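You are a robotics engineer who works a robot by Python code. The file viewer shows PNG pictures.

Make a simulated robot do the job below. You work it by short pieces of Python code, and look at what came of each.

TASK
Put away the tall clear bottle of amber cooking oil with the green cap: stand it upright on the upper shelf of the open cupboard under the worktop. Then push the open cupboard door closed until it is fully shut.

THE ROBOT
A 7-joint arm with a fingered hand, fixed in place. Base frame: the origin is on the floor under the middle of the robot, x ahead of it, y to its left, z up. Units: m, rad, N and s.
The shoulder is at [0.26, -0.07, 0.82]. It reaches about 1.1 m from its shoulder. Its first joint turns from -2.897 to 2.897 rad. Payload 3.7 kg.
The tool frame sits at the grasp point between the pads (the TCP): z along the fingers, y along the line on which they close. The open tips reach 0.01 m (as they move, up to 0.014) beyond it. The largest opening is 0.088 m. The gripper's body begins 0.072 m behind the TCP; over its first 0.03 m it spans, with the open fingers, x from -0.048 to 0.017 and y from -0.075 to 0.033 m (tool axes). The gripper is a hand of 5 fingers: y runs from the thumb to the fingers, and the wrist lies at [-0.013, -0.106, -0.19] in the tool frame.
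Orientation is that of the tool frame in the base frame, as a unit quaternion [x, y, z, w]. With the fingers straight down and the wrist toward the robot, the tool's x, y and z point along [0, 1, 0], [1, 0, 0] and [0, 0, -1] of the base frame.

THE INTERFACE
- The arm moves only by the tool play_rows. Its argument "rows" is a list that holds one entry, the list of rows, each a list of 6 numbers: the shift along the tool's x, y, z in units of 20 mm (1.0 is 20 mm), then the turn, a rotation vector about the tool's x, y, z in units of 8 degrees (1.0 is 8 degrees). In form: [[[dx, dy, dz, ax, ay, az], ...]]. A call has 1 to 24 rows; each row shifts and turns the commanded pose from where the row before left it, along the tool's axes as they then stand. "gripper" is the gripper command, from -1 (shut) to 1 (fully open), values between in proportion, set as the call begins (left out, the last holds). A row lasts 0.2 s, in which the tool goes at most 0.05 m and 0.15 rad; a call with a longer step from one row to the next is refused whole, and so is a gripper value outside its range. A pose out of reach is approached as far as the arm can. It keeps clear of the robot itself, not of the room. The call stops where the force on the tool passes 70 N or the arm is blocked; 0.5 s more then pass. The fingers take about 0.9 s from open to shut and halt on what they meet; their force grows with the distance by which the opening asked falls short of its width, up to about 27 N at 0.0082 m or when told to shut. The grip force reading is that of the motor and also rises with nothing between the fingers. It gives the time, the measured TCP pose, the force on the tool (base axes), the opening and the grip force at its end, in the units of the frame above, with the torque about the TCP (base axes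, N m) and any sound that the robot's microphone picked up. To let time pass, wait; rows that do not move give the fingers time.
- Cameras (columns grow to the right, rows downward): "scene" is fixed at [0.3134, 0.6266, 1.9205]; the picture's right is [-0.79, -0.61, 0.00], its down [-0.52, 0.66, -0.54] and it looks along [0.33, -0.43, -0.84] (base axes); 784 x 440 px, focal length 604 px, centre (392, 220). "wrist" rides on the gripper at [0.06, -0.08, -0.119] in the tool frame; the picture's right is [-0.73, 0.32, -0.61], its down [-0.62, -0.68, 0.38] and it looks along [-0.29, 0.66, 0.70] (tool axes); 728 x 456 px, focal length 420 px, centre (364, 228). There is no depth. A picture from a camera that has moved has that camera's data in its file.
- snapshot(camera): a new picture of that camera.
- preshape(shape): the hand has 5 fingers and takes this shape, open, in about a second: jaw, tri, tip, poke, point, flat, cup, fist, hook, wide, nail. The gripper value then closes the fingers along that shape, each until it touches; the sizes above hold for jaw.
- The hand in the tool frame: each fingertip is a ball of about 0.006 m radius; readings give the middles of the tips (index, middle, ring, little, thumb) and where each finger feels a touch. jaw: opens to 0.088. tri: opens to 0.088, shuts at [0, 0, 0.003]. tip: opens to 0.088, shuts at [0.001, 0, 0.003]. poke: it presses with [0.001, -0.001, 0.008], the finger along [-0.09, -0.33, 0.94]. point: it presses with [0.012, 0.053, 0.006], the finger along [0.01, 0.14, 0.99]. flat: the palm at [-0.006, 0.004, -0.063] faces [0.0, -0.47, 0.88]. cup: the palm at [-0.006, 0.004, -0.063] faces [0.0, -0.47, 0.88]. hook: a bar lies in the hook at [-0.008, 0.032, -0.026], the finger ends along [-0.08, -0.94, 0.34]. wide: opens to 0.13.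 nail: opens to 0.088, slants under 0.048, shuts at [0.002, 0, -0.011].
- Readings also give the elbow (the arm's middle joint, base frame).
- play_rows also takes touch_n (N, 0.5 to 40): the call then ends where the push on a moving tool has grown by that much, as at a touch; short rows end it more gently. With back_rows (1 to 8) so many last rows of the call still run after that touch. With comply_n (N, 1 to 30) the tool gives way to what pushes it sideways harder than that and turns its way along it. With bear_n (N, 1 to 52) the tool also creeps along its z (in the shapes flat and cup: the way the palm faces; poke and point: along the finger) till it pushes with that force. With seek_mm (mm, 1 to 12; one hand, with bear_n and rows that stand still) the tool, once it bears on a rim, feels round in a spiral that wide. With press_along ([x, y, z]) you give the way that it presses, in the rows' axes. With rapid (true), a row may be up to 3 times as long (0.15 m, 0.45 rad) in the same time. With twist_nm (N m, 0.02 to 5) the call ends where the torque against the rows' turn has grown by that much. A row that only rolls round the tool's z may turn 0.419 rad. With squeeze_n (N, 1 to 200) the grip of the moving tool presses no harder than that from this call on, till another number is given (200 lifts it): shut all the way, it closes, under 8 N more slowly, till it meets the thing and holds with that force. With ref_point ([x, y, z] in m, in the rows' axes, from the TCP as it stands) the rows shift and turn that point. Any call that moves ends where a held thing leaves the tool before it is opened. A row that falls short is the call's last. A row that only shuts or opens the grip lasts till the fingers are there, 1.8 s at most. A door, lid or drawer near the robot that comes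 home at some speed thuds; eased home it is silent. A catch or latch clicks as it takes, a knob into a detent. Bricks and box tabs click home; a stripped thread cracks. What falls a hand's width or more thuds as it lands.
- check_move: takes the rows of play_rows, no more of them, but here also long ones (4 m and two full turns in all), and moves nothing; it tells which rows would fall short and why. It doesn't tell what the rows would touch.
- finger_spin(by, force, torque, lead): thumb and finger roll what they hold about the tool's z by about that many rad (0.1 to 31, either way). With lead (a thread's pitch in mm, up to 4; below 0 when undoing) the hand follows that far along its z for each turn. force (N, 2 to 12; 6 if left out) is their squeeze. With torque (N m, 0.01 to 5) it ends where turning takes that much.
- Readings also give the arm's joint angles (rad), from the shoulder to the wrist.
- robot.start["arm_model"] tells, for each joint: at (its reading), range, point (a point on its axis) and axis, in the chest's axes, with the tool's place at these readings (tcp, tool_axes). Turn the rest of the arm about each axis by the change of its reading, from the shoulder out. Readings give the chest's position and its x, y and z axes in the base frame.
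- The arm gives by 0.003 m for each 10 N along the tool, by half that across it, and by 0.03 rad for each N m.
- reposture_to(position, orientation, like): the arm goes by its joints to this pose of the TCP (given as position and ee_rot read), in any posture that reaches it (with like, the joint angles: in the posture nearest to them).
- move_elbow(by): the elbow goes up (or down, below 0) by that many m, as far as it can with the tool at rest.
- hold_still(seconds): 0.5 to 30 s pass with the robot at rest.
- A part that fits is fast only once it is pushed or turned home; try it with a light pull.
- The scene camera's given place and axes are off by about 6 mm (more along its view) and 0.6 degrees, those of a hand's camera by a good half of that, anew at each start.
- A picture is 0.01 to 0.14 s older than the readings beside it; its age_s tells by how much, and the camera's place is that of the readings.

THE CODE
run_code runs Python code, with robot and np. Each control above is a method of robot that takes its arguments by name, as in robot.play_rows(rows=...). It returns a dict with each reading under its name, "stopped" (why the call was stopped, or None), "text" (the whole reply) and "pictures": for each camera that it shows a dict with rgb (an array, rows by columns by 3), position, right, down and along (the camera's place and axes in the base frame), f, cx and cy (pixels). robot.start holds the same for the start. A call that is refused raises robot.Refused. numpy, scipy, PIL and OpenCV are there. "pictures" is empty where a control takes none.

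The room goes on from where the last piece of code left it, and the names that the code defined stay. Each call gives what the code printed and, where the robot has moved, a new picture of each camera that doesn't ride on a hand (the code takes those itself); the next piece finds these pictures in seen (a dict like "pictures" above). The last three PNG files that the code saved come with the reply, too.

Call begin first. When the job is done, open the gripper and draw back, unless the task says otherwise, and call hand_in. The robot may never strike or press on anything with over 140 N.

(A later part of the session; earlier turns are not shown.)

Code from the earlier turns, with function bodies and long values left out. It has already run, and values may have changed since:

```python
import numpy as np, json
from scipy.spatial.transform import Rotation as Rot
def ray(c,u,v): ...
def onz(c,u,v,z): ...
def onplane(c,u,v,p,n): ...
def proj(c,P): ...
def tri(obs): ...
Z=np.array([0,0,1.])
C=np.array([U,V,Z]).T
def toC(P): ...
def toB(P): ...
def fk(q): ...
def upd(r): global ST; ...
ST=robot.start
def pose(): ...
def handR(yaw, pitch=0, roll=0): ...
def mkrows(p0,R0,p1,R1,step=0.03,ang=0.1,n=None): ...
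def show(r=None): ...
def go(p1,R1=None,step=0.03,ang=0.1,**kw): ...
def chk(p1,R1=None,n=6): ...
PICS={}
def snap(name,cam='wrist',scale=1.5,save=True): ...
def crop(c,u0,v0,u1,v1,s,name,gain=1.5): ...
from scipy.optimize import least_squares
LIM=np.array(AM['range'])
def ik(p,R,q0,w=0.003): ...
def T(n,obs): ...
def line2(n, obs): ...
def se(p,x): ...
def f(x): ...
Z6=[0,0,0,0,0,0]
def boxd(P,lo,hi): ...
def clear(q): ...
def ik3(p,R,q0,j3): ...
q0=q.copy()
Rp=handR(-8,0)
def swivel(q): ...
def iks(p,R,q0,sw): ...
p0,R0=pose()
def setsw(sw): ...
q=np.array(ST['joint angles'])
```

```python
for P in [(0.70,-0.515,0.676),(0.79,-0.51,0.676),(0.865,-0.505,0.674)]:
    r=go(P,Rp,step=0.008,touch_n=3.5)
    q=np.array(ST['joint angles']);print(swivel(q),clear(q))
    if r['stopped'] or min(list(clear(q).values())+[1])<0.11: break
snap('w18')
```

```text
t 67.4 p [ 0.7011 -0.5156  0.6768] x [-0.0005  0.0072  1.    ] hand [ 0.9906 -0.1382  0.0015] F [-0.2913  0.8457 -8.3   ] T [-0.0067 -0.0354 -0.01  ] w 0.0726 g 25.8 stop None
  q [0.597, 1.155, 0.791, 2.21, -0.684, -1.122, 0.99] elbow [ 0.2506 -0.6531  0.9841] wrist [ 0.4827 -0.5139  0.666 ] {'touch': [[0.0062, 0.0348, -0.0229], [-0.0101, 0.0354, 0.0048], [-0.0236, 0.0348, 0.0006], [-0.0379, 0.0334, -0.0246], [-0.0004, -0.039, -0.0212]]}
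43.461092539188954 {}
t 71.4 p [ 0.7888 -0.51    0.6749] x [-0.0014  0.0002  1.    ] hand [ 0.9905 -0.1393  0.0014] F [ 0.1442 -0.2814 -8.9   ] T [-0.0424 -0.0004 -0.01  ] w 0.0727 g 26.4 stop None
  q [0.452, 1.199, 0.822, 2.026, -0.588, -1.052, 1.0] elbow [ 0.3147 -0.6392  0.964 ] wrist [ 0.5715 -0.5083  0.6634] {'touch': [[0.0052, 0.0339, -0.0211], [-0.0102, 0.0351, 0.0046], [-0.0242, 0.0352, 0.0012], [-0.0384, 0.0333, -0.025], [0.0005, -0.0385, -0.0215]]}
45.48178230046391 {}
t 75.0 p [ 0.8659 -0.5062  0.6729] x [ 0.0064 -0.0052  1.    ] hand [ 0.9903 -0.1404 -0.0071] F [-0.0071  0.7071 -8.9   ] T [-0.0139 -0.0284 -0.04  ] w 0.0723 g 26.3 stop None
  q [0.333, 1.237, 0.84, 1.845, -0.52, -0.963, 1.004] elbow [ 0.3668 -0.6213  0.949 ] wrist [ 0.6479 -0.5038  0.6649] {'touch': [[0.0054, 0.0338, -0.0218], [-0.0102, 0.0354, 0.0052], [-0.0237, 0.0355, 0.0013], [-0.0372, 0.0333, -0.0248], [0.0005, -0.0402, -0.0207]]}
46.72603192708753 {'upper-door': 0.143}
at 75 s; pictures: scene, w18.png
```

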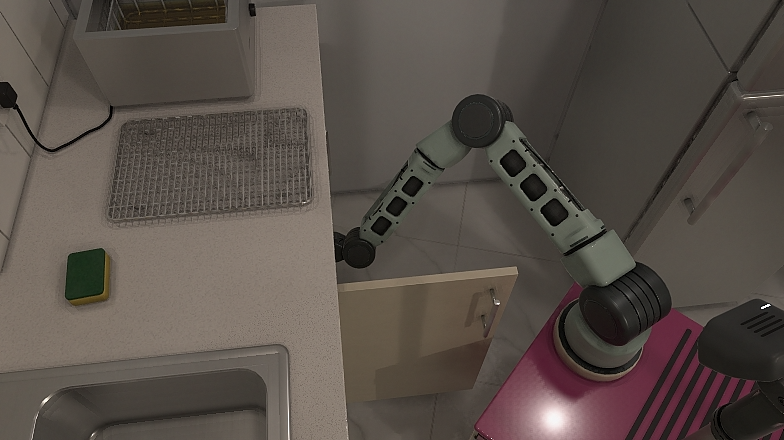

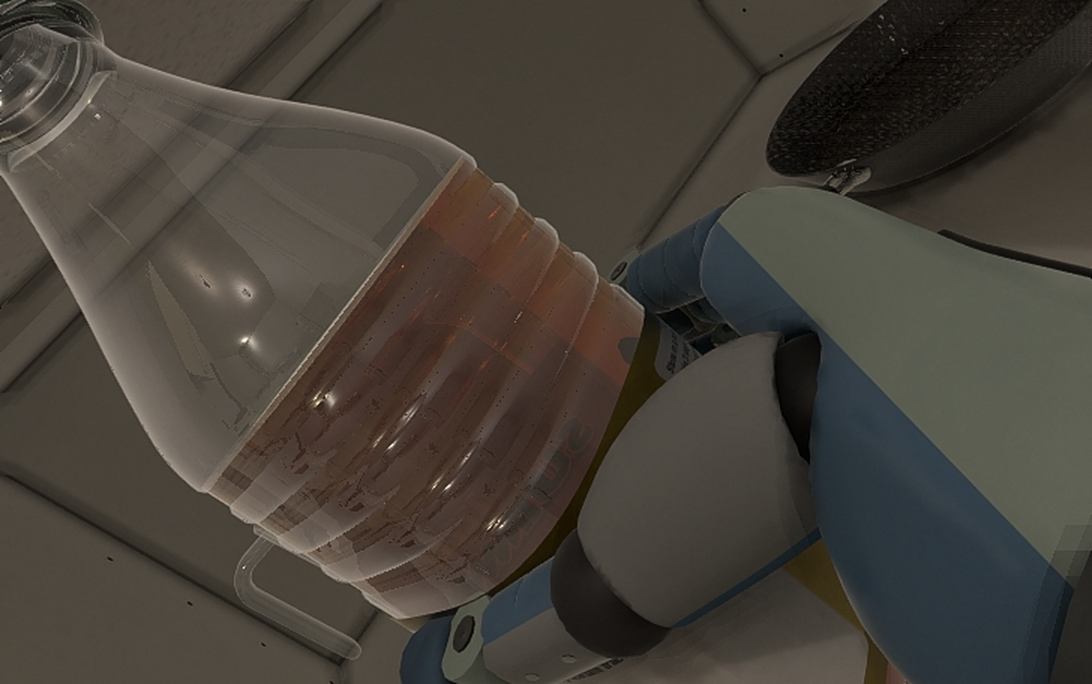

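```python
r=go((0.868,-0.505,0.635),Rp,step=0.002,touch_n=5)
r=upd(robot.hold_still(seconds=1));print(r['text'])
snap('w19')
```

```text
t 77.9 p [ 0.8676 -0.5044  0.654 ] x [0.0018 0.0026 1.    ] hand [ 0.9905 -0.1393 -0.0014] F [-0.4257  0.1372 -7.7   ] T [ 0.0004 -0.0424 -0.05  ] w 0.0722 g 25.7 stop stopped in row 12: the force on the tool changed by as much as was asked; the commanded pose now lies on the row's line, as far along as the tool got
  q [0.325, 1.274, 0.824, 1.827, -0.546, -0.984, 0.997] elbow [ 0.3704 -0.6228  0.9278] wrist [ 0.6478 -0.504   0.6438] {'touch': [[0.0054, 0.0337, -0.0223], [-0.0097, 0.0352, 0.0044], [-0.0242, 0.0351, 0.0007], [-0.0381, 0.0323, -0.0239], [0.0, -0.0394, -0.0207]]}
clock: 78.9
position: [0.9727, 0.2471, 0.6541]
ee_rot: [0.567, 0.425, 0.566, -0.422]
wrist_force: [0.2, -0.3, -7.4]
mean force: [0.32, -0.19, -7.46]
wrist_torque: [0.01, -0.06, -0.05]
width: 0.0722
grip_force: 26.5
shape: wide
fingertips: [[0.0036, 0.0421, 0.004], [-0.01, 0.0371, 0.0044], [-0.0244, 0.0382, 0.0012], [-0.0364, 0.0429, -0.0129], [-0.0008, -0.0452, 0.0021]]
touch: [[0.0062, 0.034, -0.022], [-0.0094, 0.0351, 0.0046], [-0.0243, 0.0349, 0.001], [-0.0386, 0.0331, -0.0247], [-0.0001, -0.0405, -0.0207]]
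joint angles: [0.325, 1.274, 0.824, 1.827, -0.548, -0.986, 0.997]
elbow: [0.7005, -0.1855, 0.9278]
chest position: [0.2614, 0.0003, 0.8204]
chest axes: [[1.0, 0.0, -0.0017], [0.0, 1.0, 0.0002], [0.0017, -0.0002, 1.0]]
at 79 s; pictures: scene, w19.png
```

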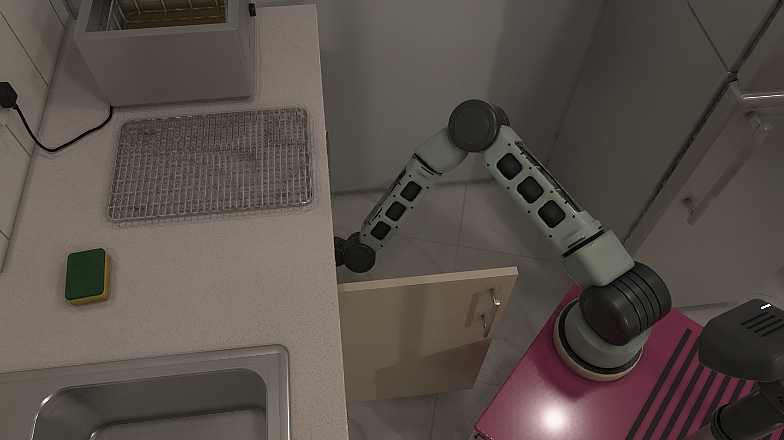

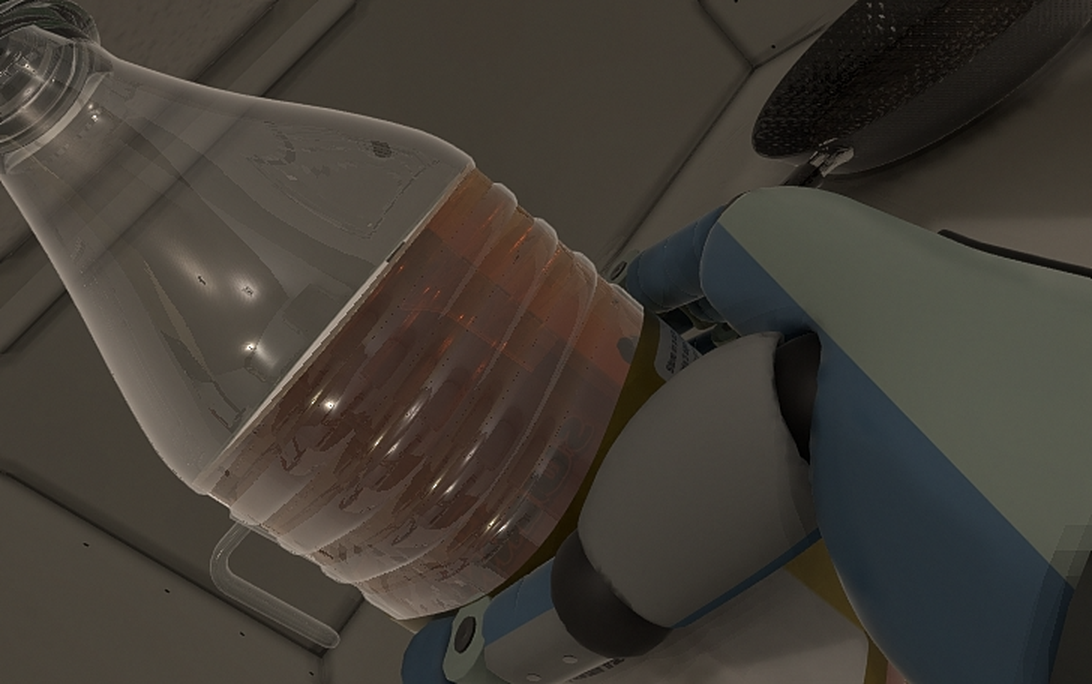

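```python
for i in range(8):
    r=upd(robot.play_rows(rows=[[[-0.05,0,0,0,0,0],Z6,Z6,Z6,Z6]]))
    mf=r.get('mean force');print(pose()[0],mf,r['wrist_torque'])
    if mf[2]>-1.5:break
snap('w20')
```

```text
[ 0.8667 -0.5054  0.6536] [-0.27, -0.73, -5.46] [-0.03, -0.07, -0.02]
[ 0.8668 -0.5052  0.6532] [-0.41, -1.05, -2.36] [-0.06, -0.11, -0.04]
[ 0.867  -0.5057  0.6525] [-0.82, -2.34, 1.96] [0.02, -0.05, -0.02]
at 82 s; pictures: scene, w20.png
```

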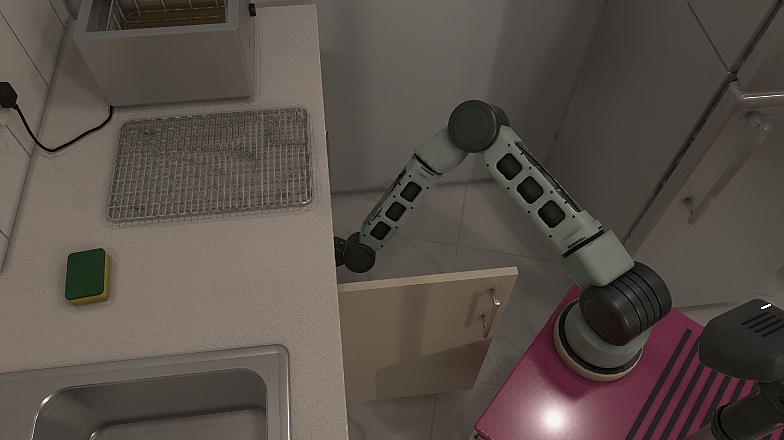

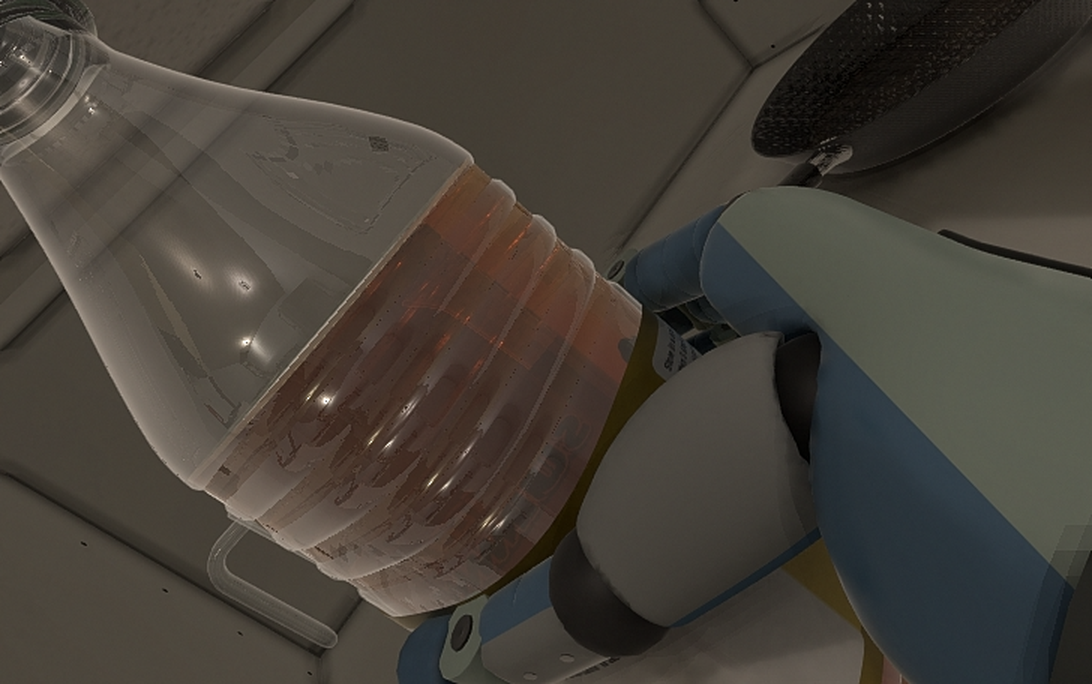

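```python
r=upd(robot.play_rows(rows=[[Z6]*5],squeeze_n=8));show()
r=upd(robot.play_rows(rows=[[Z6]*5],squeeze_n=2));show()
for g in (0.35,0.6,1.0):
    r=upd(robot.play_rows(rows=[[Z6]*4],gripper=g));show()
r=upd(robot.hold_still(seconds=1.5));print(r['text'])
snap('w21')
```

```text
t 83.4 p [ 0.8671 -0.5057  0.6525] x [0.002 0.004 1.   ] hand [ 0.9906 -0.1382 -0.0014] F [-1.4757 -0.934   2.1   ] T [-0.0351 -0.0216  0.    ] w 0.0752 g 8.1 stop None
  q [0.323, 1.278, 0.824, 1.824, -0.55, -0.984, 0.998] elbow [ 0.3704 -0.6242  0.9257] wrist [ 0.6487 -0.5033  0.6422] {'touch': [[0.0075, 0.033, -0.0235], [-0.0102, 0.0349, 0.0033], [-0.0233, 0.0353, 0.0012], [-0.0382, 0.033, -0.0242], [0.0012, -0.041, -0.0202]]}
t 84.9 p [ 0.8671 -0.5059  0.6522] x [0.002 0.004 1.   ] hand [ 0.9906 -0.1382 -0.0014] F [-1.113  -1.8497 -0.5   ] T [-0.0704 -0.029   0.01  ] w 0.0847 g 1.8 stop None
  q [0.323, 1.278, 0.824, 1.824, -0.55, -0.984, 0.998] elbow [ 0.3704 -0.6242  0.9257] wrist [ 0.6487 -0.5033  0.6422] {'touch': [None, [-0.0094, 0.0345, 0.0033], [-0.0228, 0.0353, 0.0003], [-0.0367, 0.0317, -0.0257], [0.001, -0.0423, -0.0213]]}
t 87.0 p [ 0.8668 -0.5049  0.6515] x [0.0048 0.0036 1.    ] hand [ 0.9906 -0.1382 -0.0042] F [-1.9685 -1.1511 -0.7   ] T [-0.0633 -0.036   0.01  ] w 0.0871 g 0.0 stop None
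  q [0.325, 1.279, 0.824, 1.824, -0.552, -0.983, 0.998] elbow [ 0.3727 -0.6238  0.9257] wrist [ 0.6481 -0.5042  0.6417] {'touch': [None, None, None, [-0.0363, 0.0303, -0.0267], [0.0002, -0.0433, -0.0227]]}
t 88.6 p [ 0.8669 -0.5045  0.6517] x [0.003 0.001 1.   ] hand [ 0.9905 -0.1391 -0.0028] F [-2.911   1.1731  0.4   ] T [-0.0143  0.014  -0.01  ] w 0.1169 g 0.1 stop None
  q [0.323, 1.278, 0.824, 1.824, -0.55, -0.983, 0.998] elbow [ 0.3727 -0.6238  0.9257] wrist [ 0.6487 -0.5033  0.6422] {'touch': [None, None, None, None, [-0.0021, -0.0419, -0.0238]]}
t 90.3 p [ 0.8671 -0.5045  0.6518] x [0.003 0.001 1.   ] hand [ 0.9905 -0.1391 -0.0028] F [-0.8626  1.4057 -0.5   ] T [0.0211 0.0073 0.01  ] w 0.1297 g 0.0 stop None
  q [0.323, 1.278, 0.824, 1.824, -0.548, -0.983, 0.998] elbow [ 0.3708 -0.6208  0.9268] wrist [ 0.6487 -0.5033  0.6422] {'touch': [None, None, None, None, [-0.0043, -0.0306, -0.0401]]}
clock: 91.8
position: [0.9725, 0.2467, 0.6518]
ee_rot: [0.568, 0.424, 0.566, -0.423]
wrist_force: [-0.9, -0.4, 0.7]
mean force: [-0.68, -0.28, 0.13]
wrist_torque: [0.0, 0.0, -0.02]
width: 0.1297
grip_force: 0.0
shape: wide
fingertips: [[0.0053, 0.0711, -0.0119], [-0.0104, 0.0715, -0.0111], [-0.0238, 0.0723, -0.0136], [-0.0396, 0.0643, -0.0319], [0.0005, -0.0708, -0.0127]]
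touch: [-, -, -, -, [-0.0027, -0.0304, -0.0402]]
joint angles: [0.323, 1.278, 0.824, 1.824, -0.548, -0.983, 0.998]
elbow: [0.6991, -0.1857, 0.9281]
chest position: [0.2611, 0.0002, 0.8205]
chest axes: [[1.0, 0.0, -0.0014], [0.0, 1.0, 0.0004], [0.0014, -0.0004, 1.0]]
at 92 s; pictures: scene, w21.png
```

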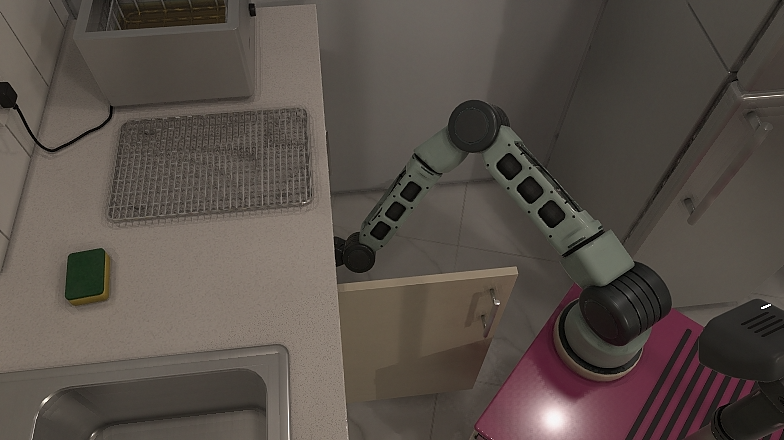

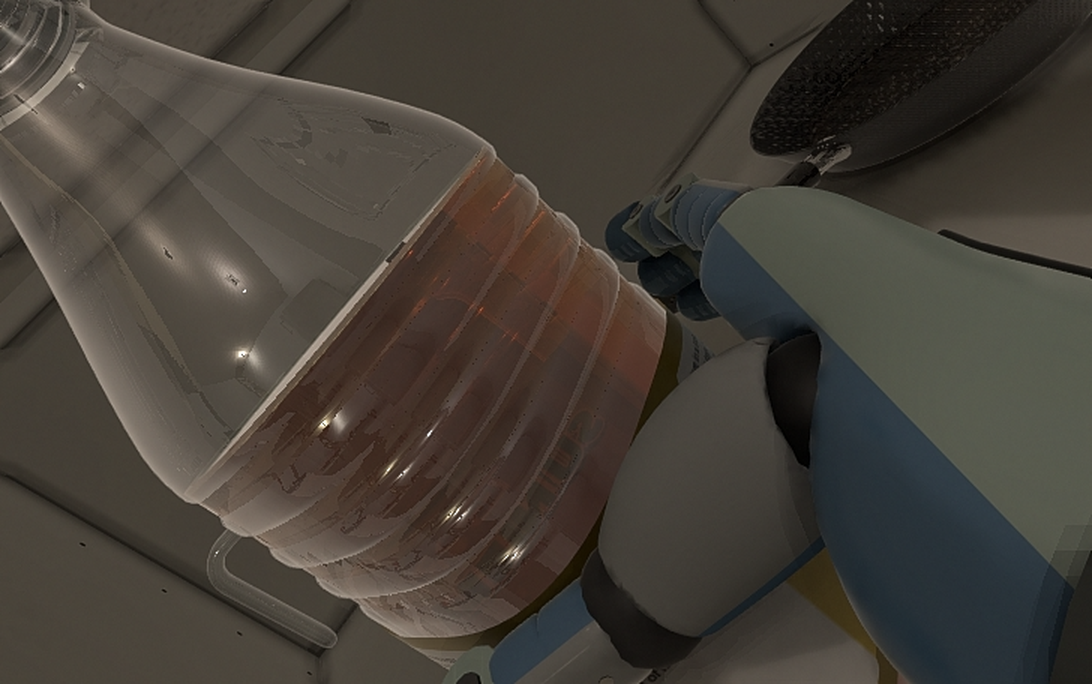

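```python
r=upd(robot.play_rows(rows=[[[0,0,-0.06,0,0,0]]*15+[Z6]*4]));print(r['text'])
snap('w22')
```

```text
clock: 95.6
position: [0.9684, 0.2295, 0.6506]
ee_rot: [0.567, 0.424, 0.566, -0.422]
wrist_force: [0.6, -0.5, -0.2]
mean force: [0.04, -0.27, -0.01]
wrist_torque: [0.0, -0.02, 0.04]
width: 0.13
grip_force: 0.0
shape: wide
fingertips: [[0.0053, 0.0711, -0.0119], [-0.0104, 0.0715, -0.0111], [-0.0238, 0.0723, -0.0136], [-0.0396, 0.0643, -0.0319], [0.0005, -0.0708, -0.0127]]
joint angles: [0.354, 1.274, 0.819, 1.85, -0.574, -0.99, 1.007]
elbow: [0.6988, -0.1979, 0.928]
joints allow a turn about the tool's z of: [4.014, -5.061]
chest position: [0.2612, 0.0002, 0.8205]
chest axes: [[1.0, 0.0, -0.0014], [0.0, 1.0, 0.0004], [0.0014, -0.0004, 1.0]]
at 96 s; pictures: scene, w22.png
```

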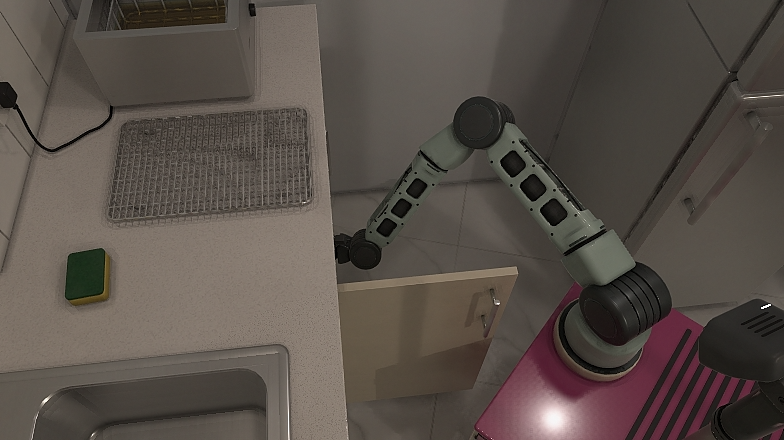

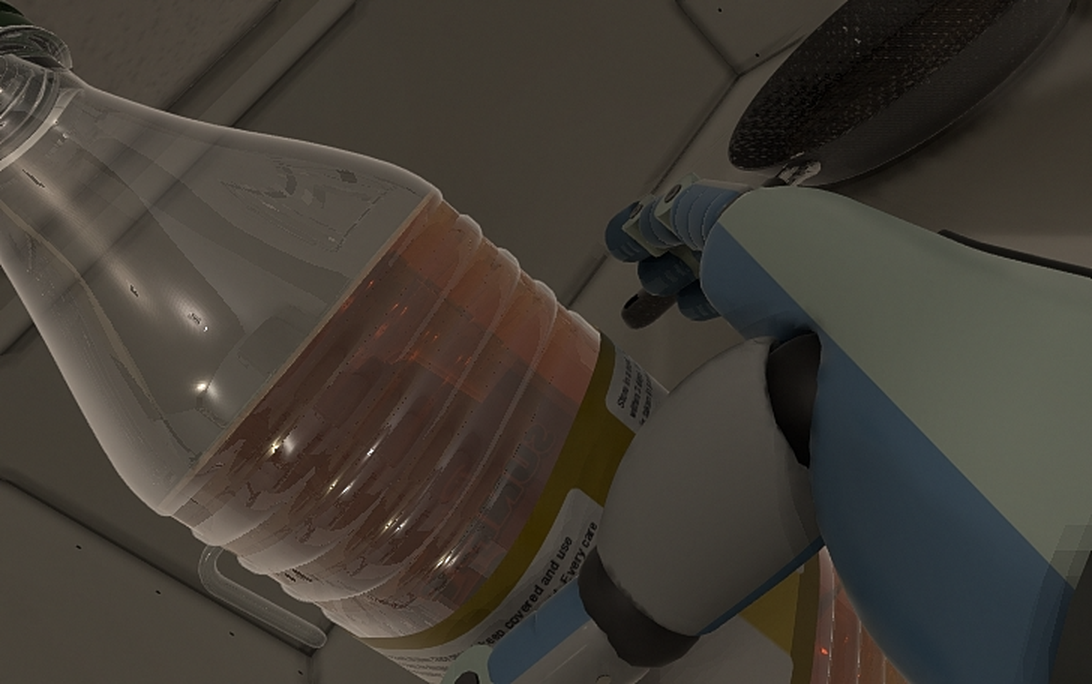

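```python
p0,R0=pose()
go(p0-R0[:,2]*0.055+[0,0,0.005],R0,step=0.006,touch_n=3)
snap('w23')
go((0.70,-0.54,0.67),Rp,step=0.015)
go((0.60,-0.55,0.73),handR(0,18),step=0.02)
q=np.array(ST['joint angles']);print(swivel(q),clear(q))
snap('w24');crop(PICS['w24'],0,0,728,456,2,'c24',1.6)
```

```text
t 98.2 p [ 0.8035 -0.5397  0.6558] x [0.003 0.001 1.   ] hand [ 0.9905 -0.1391 -0.0028] F [-0.9171 -0.2213 -0.3   ] T [0.0209 0.0356 0.01  ] w 0.13 g 0.1 stop None
  q [0.456, 1.243, 0.806, 1.932, -0.646, -0.997, 1.038] elbow [ 0.3158 -0.6488  0.9437] wrist [ 0.5847 -0.5392  0.6452] {}
t 100.1 p [ 0.6995 -0.5398  0.6695] x [0.0022 0.0054 1.    ] hand [ 0.9905 -0.1393 -0.0014] F [-0.3542  0.0672  0.4   ] T [-0.0067 -0.0354  0.04  ] w 0.13 g 0.0 stop None
  q [0.627, 1.171, 0.785, 2.164, -0.731, -1.079, 1.03] elbow [ 0.2393 -0.6607  0.9741] wrist [ 0.4817 -0.5392  0.6593] {}
t 101.7 p [ 0.5991 -0.55    0.7295] x [ 0.3074 -0.0107  0.9515] hand [ 0.9517 -0.0031 -0.3075] F [0.1358 0.5671 0.4   ] T [ 0.0001 -0.0141  0.01  ] w 0.13 g 0.1 stop None
  q [0.885, 0.836, 0.862, 2.318, -0.923, -0.656, 1.358] elbow [ 0.1358 -0.5972  1.1135] wrist [ 0.3904 -0.579   0.7846] {}
34.39804673266192 {}
at 102 s; pictures: scene, w23.png, w24.png, c24.png
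```

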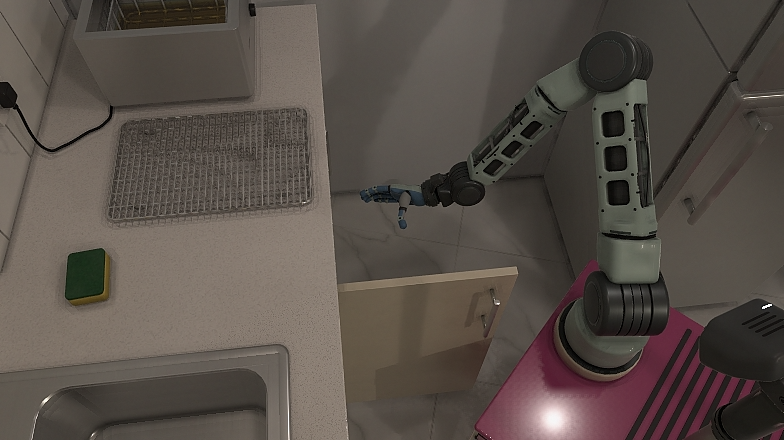

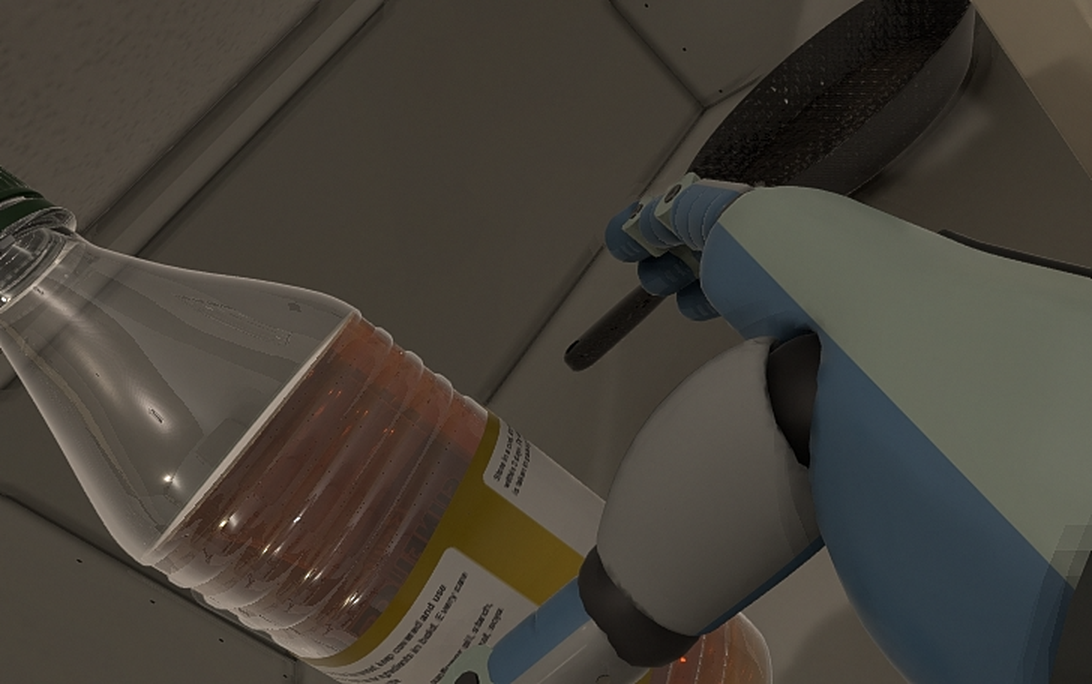

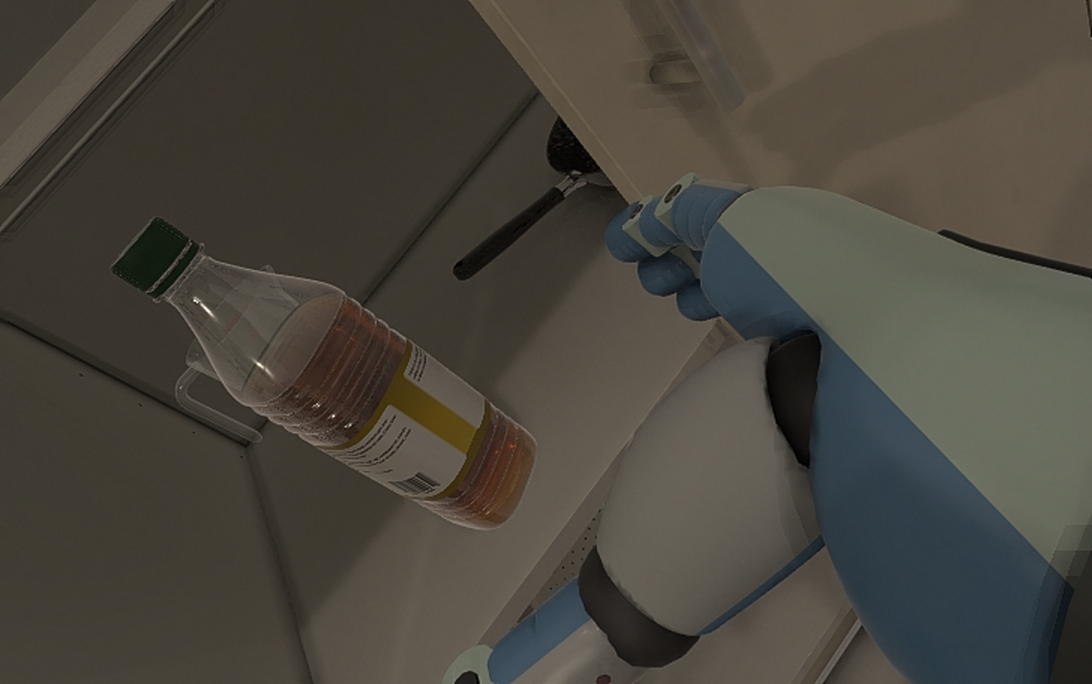

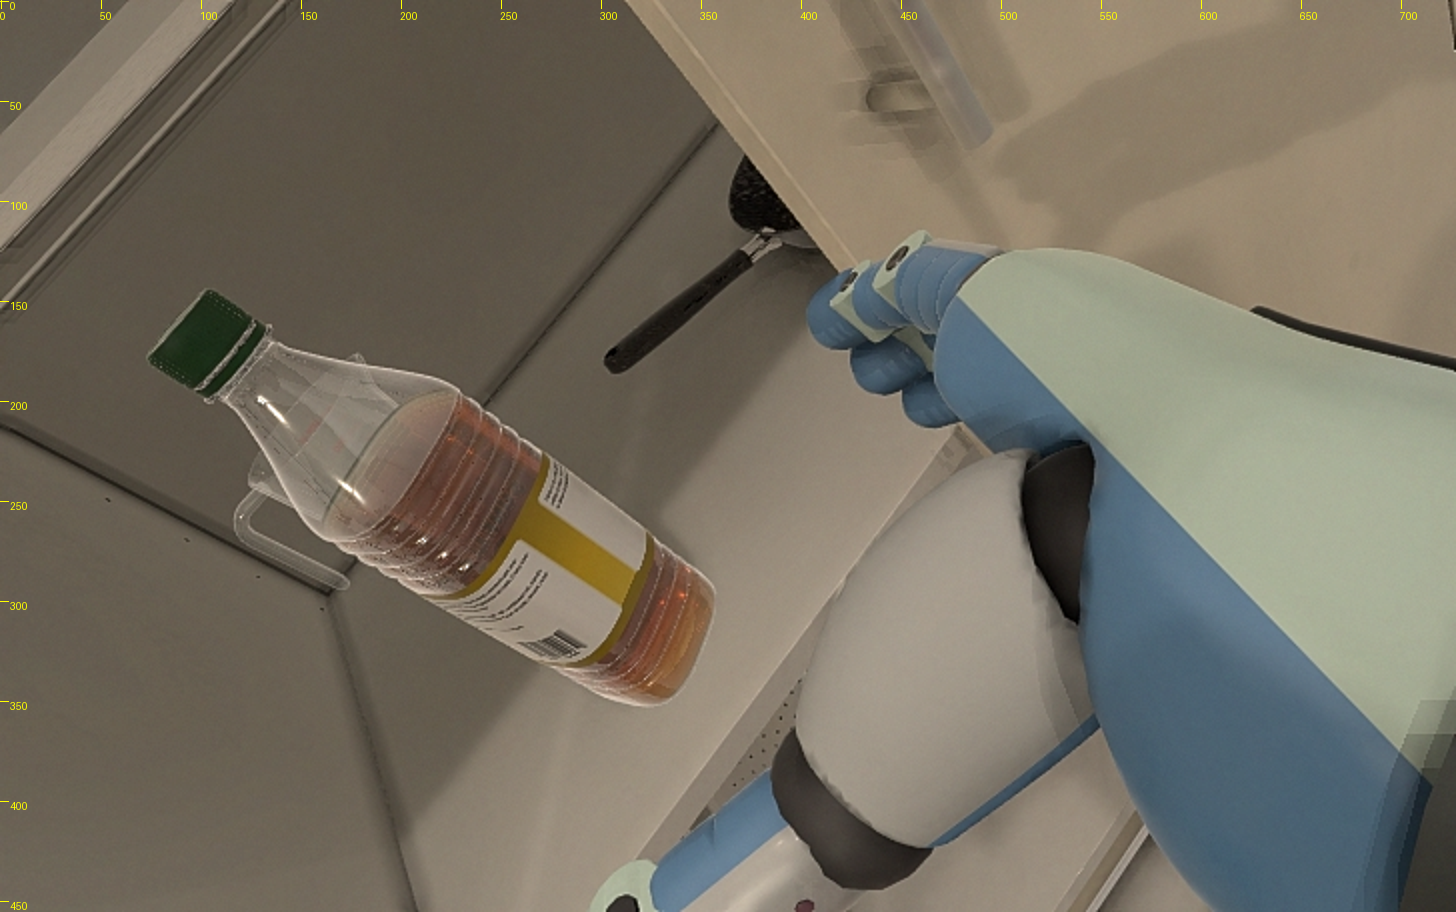

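```python
go((0.60,-0.55,0.85),handR(0,15),step=0.02)
for sw in (18,6): setsw(sw)
r=upd(robot.preshape(shape='fist'));print(r['text'])
H=np.array([0.742,-0.297])
def doorpose(th,rad,z,off,yaw,pitch,roll):
    # th: opening angle deg; outer face normal n (outward), dir d along the door from hinge
    t=np.radians(th);d=np.array([-np.sin(t),-np.cos(t)]);n=np.array([-np.cos(t),np.sin(t)])
    return np.r_[H+d*rad+n*off,z],handR(yaw,pitch,roll)
for roll in (0,-45,-90):
  q=np.array(ST['joint angles']);print('roll',roll)
  for P,R in [(np.array((0.6,-0.5,1.05)),handR(-10,10,0)),(np.array((0.58,-0.3,1.05)),handR(-45,10,roll/2)),(np.array((0.55,-0.2,1.03)),handR(-60,15,roll))]+[doorpose(th,0.22,0.79,off,yaw,20,roll) for th,off,yaw in [(90,0.07,-62),(90,0.02,-62),(60,0.02,-47),(30,0.02,-30),(0,0.02,-12)]]:
    for k in range(3): q,e=iks(P,R,q,0)
    print(np.round(P,2),np.round(q,2),round(e,4),np.round(fk(q)[0][5]@C,2),clear(q))
```

```text
t 103.6 p [ 0.6003 -0.5507  0.8515] x [0.2576 0.0077 0.9662] hand [ 0.9665  0.0019 -0.2576] F [ 0.3542 -0.0672 -0.7   ] T [-0.0213  0.0069  0.03  ] w 0.13 g 0.0 stop None
  q [1.072, 0.644, 1.11, 2.307, -1.042, -0.567, 1.651] elbow [ 0.089  -0.5254  1.181 ] wrist [ 0.3885 -0.5792  0.8954] {}
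18 [ 0.8109  0.4628  0.7515  2.3023 -1.1171 -0.7901  1.8468] 0.0 [ 0.0017  0.001  -0.0076]
t 104.9 p [ 0.5991 -0.5503  0.8529] x [0.2565 0.0107 0.9665] hand [ 0.9667  0.0025 -0.2566] F [-0.7757 -0.2199 -0.1   ] T [0.0141 0.0001 0.02  ] w 0.13 g 0.1 stop None
  q [0.815, 0.457, 0.756, 2.306, -1.115, -0.791, 1.845] elbow [ 0.1628 -0.4663  1.2253] wrist [ 0.3884 -0.5795  0.8967] {}
17.88662668447344
6 [ 0.4268  0.3676  0.2915  2.3042 -1.1283 -0.971   1.959 ] 0.0 [ 0.0014  0.0007 -0.0068]
t 106.2 p [ 0.5989 -0.5511  0.8534] x [0.2563 0.0079 0.9666] hand [ 0.9668  0.0028 -0.2564] F [-0.2156  0.3514  0.1   ] T [-0.0074  0.0353  0.    ] w 0.13 g 0.0 stop None
  q [0.449, 0.365, 0.318, 2.306, -1.129, -0.962, 1.958] elbow [ 0.2181 -0.4206  1.2413] wrist [ 0.3877 -0.5797  0.898 ] {}
6.492009356497254
clock: 107.8
position: [0.8135, 0.0259, 0.8533]
ee_rot: [0.621, 0.467, 0.439, -0.45]
wrist_force: [-0.1, 0.5, -0.4]
wrist_torque: [0.04, 0.02, -0.01]
width: 0.0
grip_force: 0.0
shape: fist
fingertips: [[0.0049, -0.0046, -0.0452], [-0.0095, -0.0064, -0.0443], [-0.021, -0.0092, -0.0483], [-0.0308, -0.0091, -0.0512], [0.0175, 0.0187, -0.0164]]
joint angles: [0.45, 0.367, 0.319, 2.306, -1.129, -0.962, 1.958]
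elbow: [0.4502, -0.1477, 1.2413]
chest position: [0.2609, 0.0001, 0.8206]
chest axes: [[1.0, 0.0, -0.0011], [0.0, 1.0, 0.0005], [0.0011, -0.0005, 1.0]]
roll 0
[ 0.6  -0.5   1.05] [ 0.03 -0.08 -0.01  2.29 -1.06 -0.74  2.36] 0.0 [ 0.38 -0.49  1.07] {}
[ 0.58 -0.3   1.05] [-1.   -0.27 -0.    2.46  1.38 -1.01  0.62] 0.0 [ 0.41 -0.17  1.08] {}
[ 0.55 -0.2   1.03] [-1.4  -0.11 -0.01  2.33  1.84 -1.49  0.64] 0.0 [ 0.42 -0.03  1.07] {}
[ 0.52 -0.23  0.79] [-1.36  0.34  0.    2.57  1.78 -1.26  1.31] 0.015 [ 0.41 -0.05  0.85] {}
[ 0.52 -0.28  0.79] [-1.22  0.33  0.    2.57  1.69 -1.23  1.29] 0.0349 [ 0.44 -0.09  0.86] {'wr-door': 0.141}
[ 0.54 -0.39  0.79] [-0.72  0.26  0.    2.57  1.03 -0.98  1.23] 0.0785 [ 0.47 -0.25  0.88] {'fore-door': 0.042, 'wr-door': 0.0}
[ 0.61 -0.48  0.79] [-0.24  0.34  0.    2.57 -0.02 -0.99  1.58] 0.0022 [ 0.42 -0.4   0.85] {'fore-door': 0.085, 'wr-door': 0.088}
[ 0.72 -0.52  0.79] [-0.15  0.49  0.    2.23 -0.53 -0.84  1.8 ] 0.0 [ 0.51 -0.5   0.85] {'wr-top': 0.136}
roll -45
[ 0.6  -0.5   1.05] [ 0.03 -0.08 -0.01  2.29 -1.06 -0.74  2.36] 0.0 [ 0.38 -0.49  1.07] {}
[ 0.58 -0.3   1.05] [-0.94 -0.34  0.02  2.35 -1.53  0.92  3.  ] 0.0479 [ 0.41 -0.18  1.14] {}
[ 0.55 -0.2   1.03] [-1.38 -0.14 -0.    2.29 -1.31  1.49  2.93] 0.0 [ 0.42 -0.04  1.1 ] {}
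[ 0.52 -0.23  0.79] [-2.43  0.23 -1.25  2.49 -1.11  0.98  3.  ] 0.0956 [ 0.44 -0.07  0.96] {}
[ 0.52 -0.28  0.79] [-2.52  0.16 -1.47  2.53 -1.24  0.94  3.  ] 0.0962 [ 0.43 -0.12  0.96] {'wr-door': 0.124}
[ 0.54 -0.39  0.79] [-2.   -0.12 -1.29  2.57 -1.84  0.82  3.  ] 0.0987 [ 0.43 -0.27  0.97] {'fore-door': 0.102, 'wr-door': 0.063}
[ 0.61 -0.48  0.79] [-2.38 -0.39 -1.9   2.44 -2.44  0.72  3.  ] 0.101 [ 0.46 -0.39  0.94] {'fore-door': 0.104, 'wr-door': 0.104}
[ 0.72 -0.52  0.79] [-2.62 -0.56 -2.18  2.14 -2.75  0.45  3.  ] 0.1076 [ 0.56 -0.48  0.93] {'fore-top': 0.156, 'wr-top': 0.097}
roll -90
[ 0.6  -0.5   1.05] [ 0.03 -0.08 -0.01  2.29 -1.06 -0.74  2.36] 0.0 [ 0.38 -0.49  1.07] {}
[ 0.58 -0.3   1.05] [-0.99 -0.29 -0.    2.41 -1.73  0.99  2.9 ] 0.0 [ 0.41 -0.17  1.1 ] {}
[ 0.55 -0.2   1.03] [-1.36 -0.12 -0.01  2.23 -1.31  1.49  2.1 ] 0.0 [ 0.44 -0.03  1.11] {}
[ 0.52 -0.23  0.79] [-1.31  0.23  0.    2.56 -1.4   1.26  2.77] 0.0 [ 0.42 -0.06  0.89] {}
[ 0.52 -0.28  0.79] [-1.17  0.21  0.    2.57 -1.5   1.22  2.74] 0.0146 [ 0.44 -0.11  0.9 ] {'wr-door': 0.125}
[ 0.54 -0.39  0.79] [-0.7   0.15  0.01  2.57 -2.12  0.9   2.71] 0.0496 [ 0.46 -0.26  0.92] {'fore-door': 0.055, 'wr-door': 0.016}
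[ 0.61 -0.48  0.79] [-0.11  0.25  0.27  2.51 -2.86  0.84  2.93] 0.0258 [ 0.45 -0.37  0.9 ] {'fore-door': 0.064, 'wr-door': 0.064}
[ 0.72 -0.52  0.79] [ 0.21  0.44  0.65  2.17 -2.86  0.53  2.59] 0.0836 [ 0.57 -0.43  0.93] {'fore-door': 0.132, 'fore-top': 0.145, 'wr-door': 0.132, 'wr-top': 0.087}
at 108 s; pictures: scene
```

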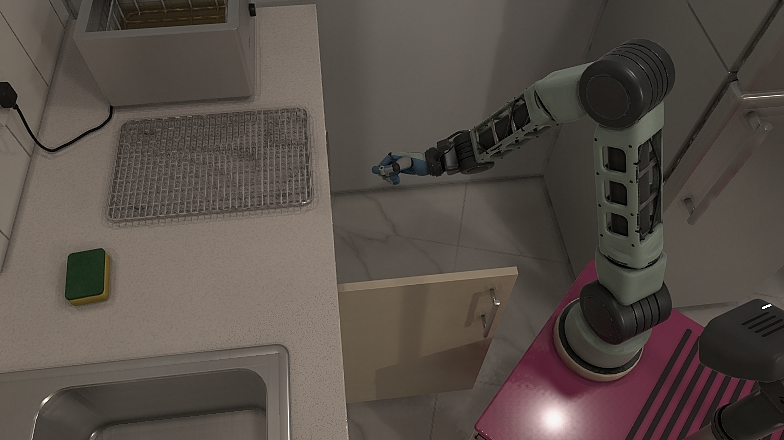

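```python
go((0.58,-0.54,1.12),handR(0,10),step=0.025)
r=upd(robot.preshape(shape='flat'));print(r['text'])
ft=np.array(r['fingertips']);cp=ft[1]
def doorpose(th,rad,z,off,yaw,pitch,roll=-90):
    t=np.radians(th);d=np.array([-np.sin(t),-np.cos(t)]);n=np.array([-np.cos(t),np.sin(t)])
    R=handR(yaw,pitch,roll)
    return np.r_[H+d*rad+n*off,z]-R@cp,R
q=np.array([-0.7,-0.2,0,2,0,1,0.])
for a in [(90,0.23,1.0,0.07,-75,70),(90,0.23,0.8,0.07,-75,70),(90,0.23,0.8,0.015,-75,70),(70,0.23,0.8,0.015,-60,70),(50,0.23,0.8,0.015,-45,70),(30,0.24,0.8,0.015,-28,66),(15,0.25,0.8,0.015,-15,63),(0,0.26,0.8,0.015,-3,60)]:
    P,R=doorpose(*a)
    for k in range(3): q,e=iks(P,R,q,0)
    print(np.round(P,2),np.round(q,2),round(e,4),np.round(fk(q)[0][5]@C,2),clear(q))
```

```text
t 110.8 p [ 0.5815 -0.5391  1.1195] x [0.1753 0.006  0.9845] hand [ 0.9847  0.0031 -0.1754] F [ 0.6357  0.0771 -0.3   ] T [ 0.0001 -0.0141  0.03  ] w 0.0805 g 0.0 stop None
  q [0.504, -0.058, 0.295, 2.075, -1.461, -0.979, 2.71] elbow [ 0.1534 -0.2402  1.2854] wrist [ 0.3663 -0.5672  1.1464] {}
clock: 111.7
position: [0.7926, 0.0221, 1.1193]
ee_rot: [0.595, 0.466, 0.471, -0.455]
wrist_force: [-0.4, -0.1, -0.6]
wrist_torque: [-0.02, 0.04, 0.03]
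width: 0.0805
grip_force: 0.2
shape: flat
fingertips: [[0.0086, 0.0786, -0.0172], [-0.0088, 0.082, -0.009], [-0.0268, 0.076, -0.0144], [-0.0471, 0.0536, -0.0213], [0.0356, 0.0459, -0.0393]]
joint angles: [0.504, -0.058, 0.295, 2.075, -1.461, -0.979, 2.709]
elbow: [0.2777, -0.0642, 1.2854]
chest position: [0.2608, 0.0002, 0.8206]
chest axes: [[1.0, 0.0, -0.0009], [0.0, 1.0, 0.0004], [0.0009, -0.0004, 1.0]]
[ 0.5  -0.15  1.02] [-1.13 -0.2  -0.    2.01 -0.35  1.38  1.74] 0.0 [ 0.48 -0.11  1.23] {}
[ 0.5  -0.15  0.82] [-1.19 -0.01 -0.05  2.36 -0.45  0.88  1.97] 0.0 [ 0.48 -0.11  1.03] {}
[ 0.5  -0.2   0.82] [-1.   -0.04 -0.02  2.39 -0.48  0.83  1.85] 0.0 [ 0.48 -0.16  1.03] {'wr-door': 0.139}
[ 0.49 -0.29  0.82] [-0.71 -0.1  -0.01  2.45 -0.48  0.65  1.34] 0.0 [ 0.45 -0.25  1.03] {'wr-door': 0.092}
[ 0.51 -0.37  0.82] [-0.45 -0.04 -0.02  2.39 -0.31  0.5   0.7 ] 0.0 [ 0.46 -0.35  1.03] {'fore-door': 0.16, 'wr-door': 0.103}
[ 0.54 -0.45  0.81] [-0.24  0.08  0.01  2.28  0.05  0.37 -0.08] 0.0 [ 0.48 -0.43  1.02] {'wr-door': 0.158}
[ 0.59 -0.5   0.81] [-0.16  0.2   0.    2.14  0.43  0.39 -0.72] 0.0 [ 0.51 -0.5   1.01] {}
[ 0.65 -0.54  0.8 ] [-0.13  0.34  0.    1.95  0.64  0.49 -1.11] 0.0 [ 0.56 -0.55  1.  ] {'wr-top': 0.116}
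at 112 s; pictures: scene
```

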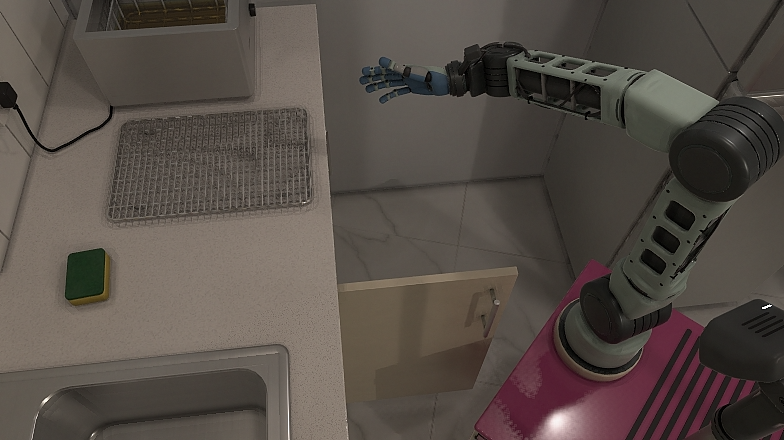

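```python
P,R=doorpose(90,0.23,1.06,0.07,-75,70)
qq=np.array([-1.13,-0.2,0,2.01,-0.35,1.38,1.74])
qq,e=iks(P,R,qq,0);print(qq,e)
q=np.array(ST['joint angles'])
for s in np.linspace(0,1,7): m=fk(q+(qq-q)*s);print(toC(m[1]),toC(m[0][3]))
r=upd(robot.reposture_to(position=toB(P).tolist(),orientation=Rot.from_matrix(C@R).as_quat().tolist(),like=qq.tolist()));show();print(r['fingertips'])
snap('w25');crop(PICS['w25'],0,0,728,456,2,'c25',1.3)
```

```text
[-1.1344 -0.2057 -0.0035  1.87   -0.3467  1.5144  1.691 ] 1.8616527432333033e-14
[ 0.5804 -0.5368  1.121 ] [ 0.1521 -0.2402  1.288 ]
[ 0.6477 -0.52    1.1367] [ 0.1464 -0.2275  1.2882]
[ 0.6864 -0.4824  1.1417] [ 0.1354 -0.2192  1.2881]
[ 0.6944 -0.4215  1.1294] [ 0.1213 -0.2169  1.2878]
[ 0.6682 -0.3377  1.1041] [ 0.1065 -0.2215  1.2872]
[ 0.6032 -0.2394  1.0799] [ 0.0938 -0.2331  1.2863]
[ 0.4995 -0.1465  1.0755] [ 0.0859 -0.2505  1.2852]
t 116.3 p [ 0.4991 -0.1457  1.0752] x [ 0.9667  0.256  -0.0021] hand [ 0.086  -0.3324 -0.9394] F [-0.4271  0.2786 -0.2   ] T [-0.014  -0.0143  0.    ] w 0.0001 g 0.1 stop None
  q [-1.107, -0.204, 0.024, 1.868, -0.344, 1.52, 1.691] elbow [ 0.0868 -0.2479  1.2872] wrist [ 0.4755 -0.1031  1.2882] {}
[[0.0101, 0.0801, -0.0208], [-0.0096, 0.0891, -0.0157], [-0.0267, 0.0816, -0.0205], [-0.0461, 0.0647, -0.0312], [0.0347, 0.0467, -0.0402]]
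at 116 s; pictures: scene, w25.png, c25.png
```

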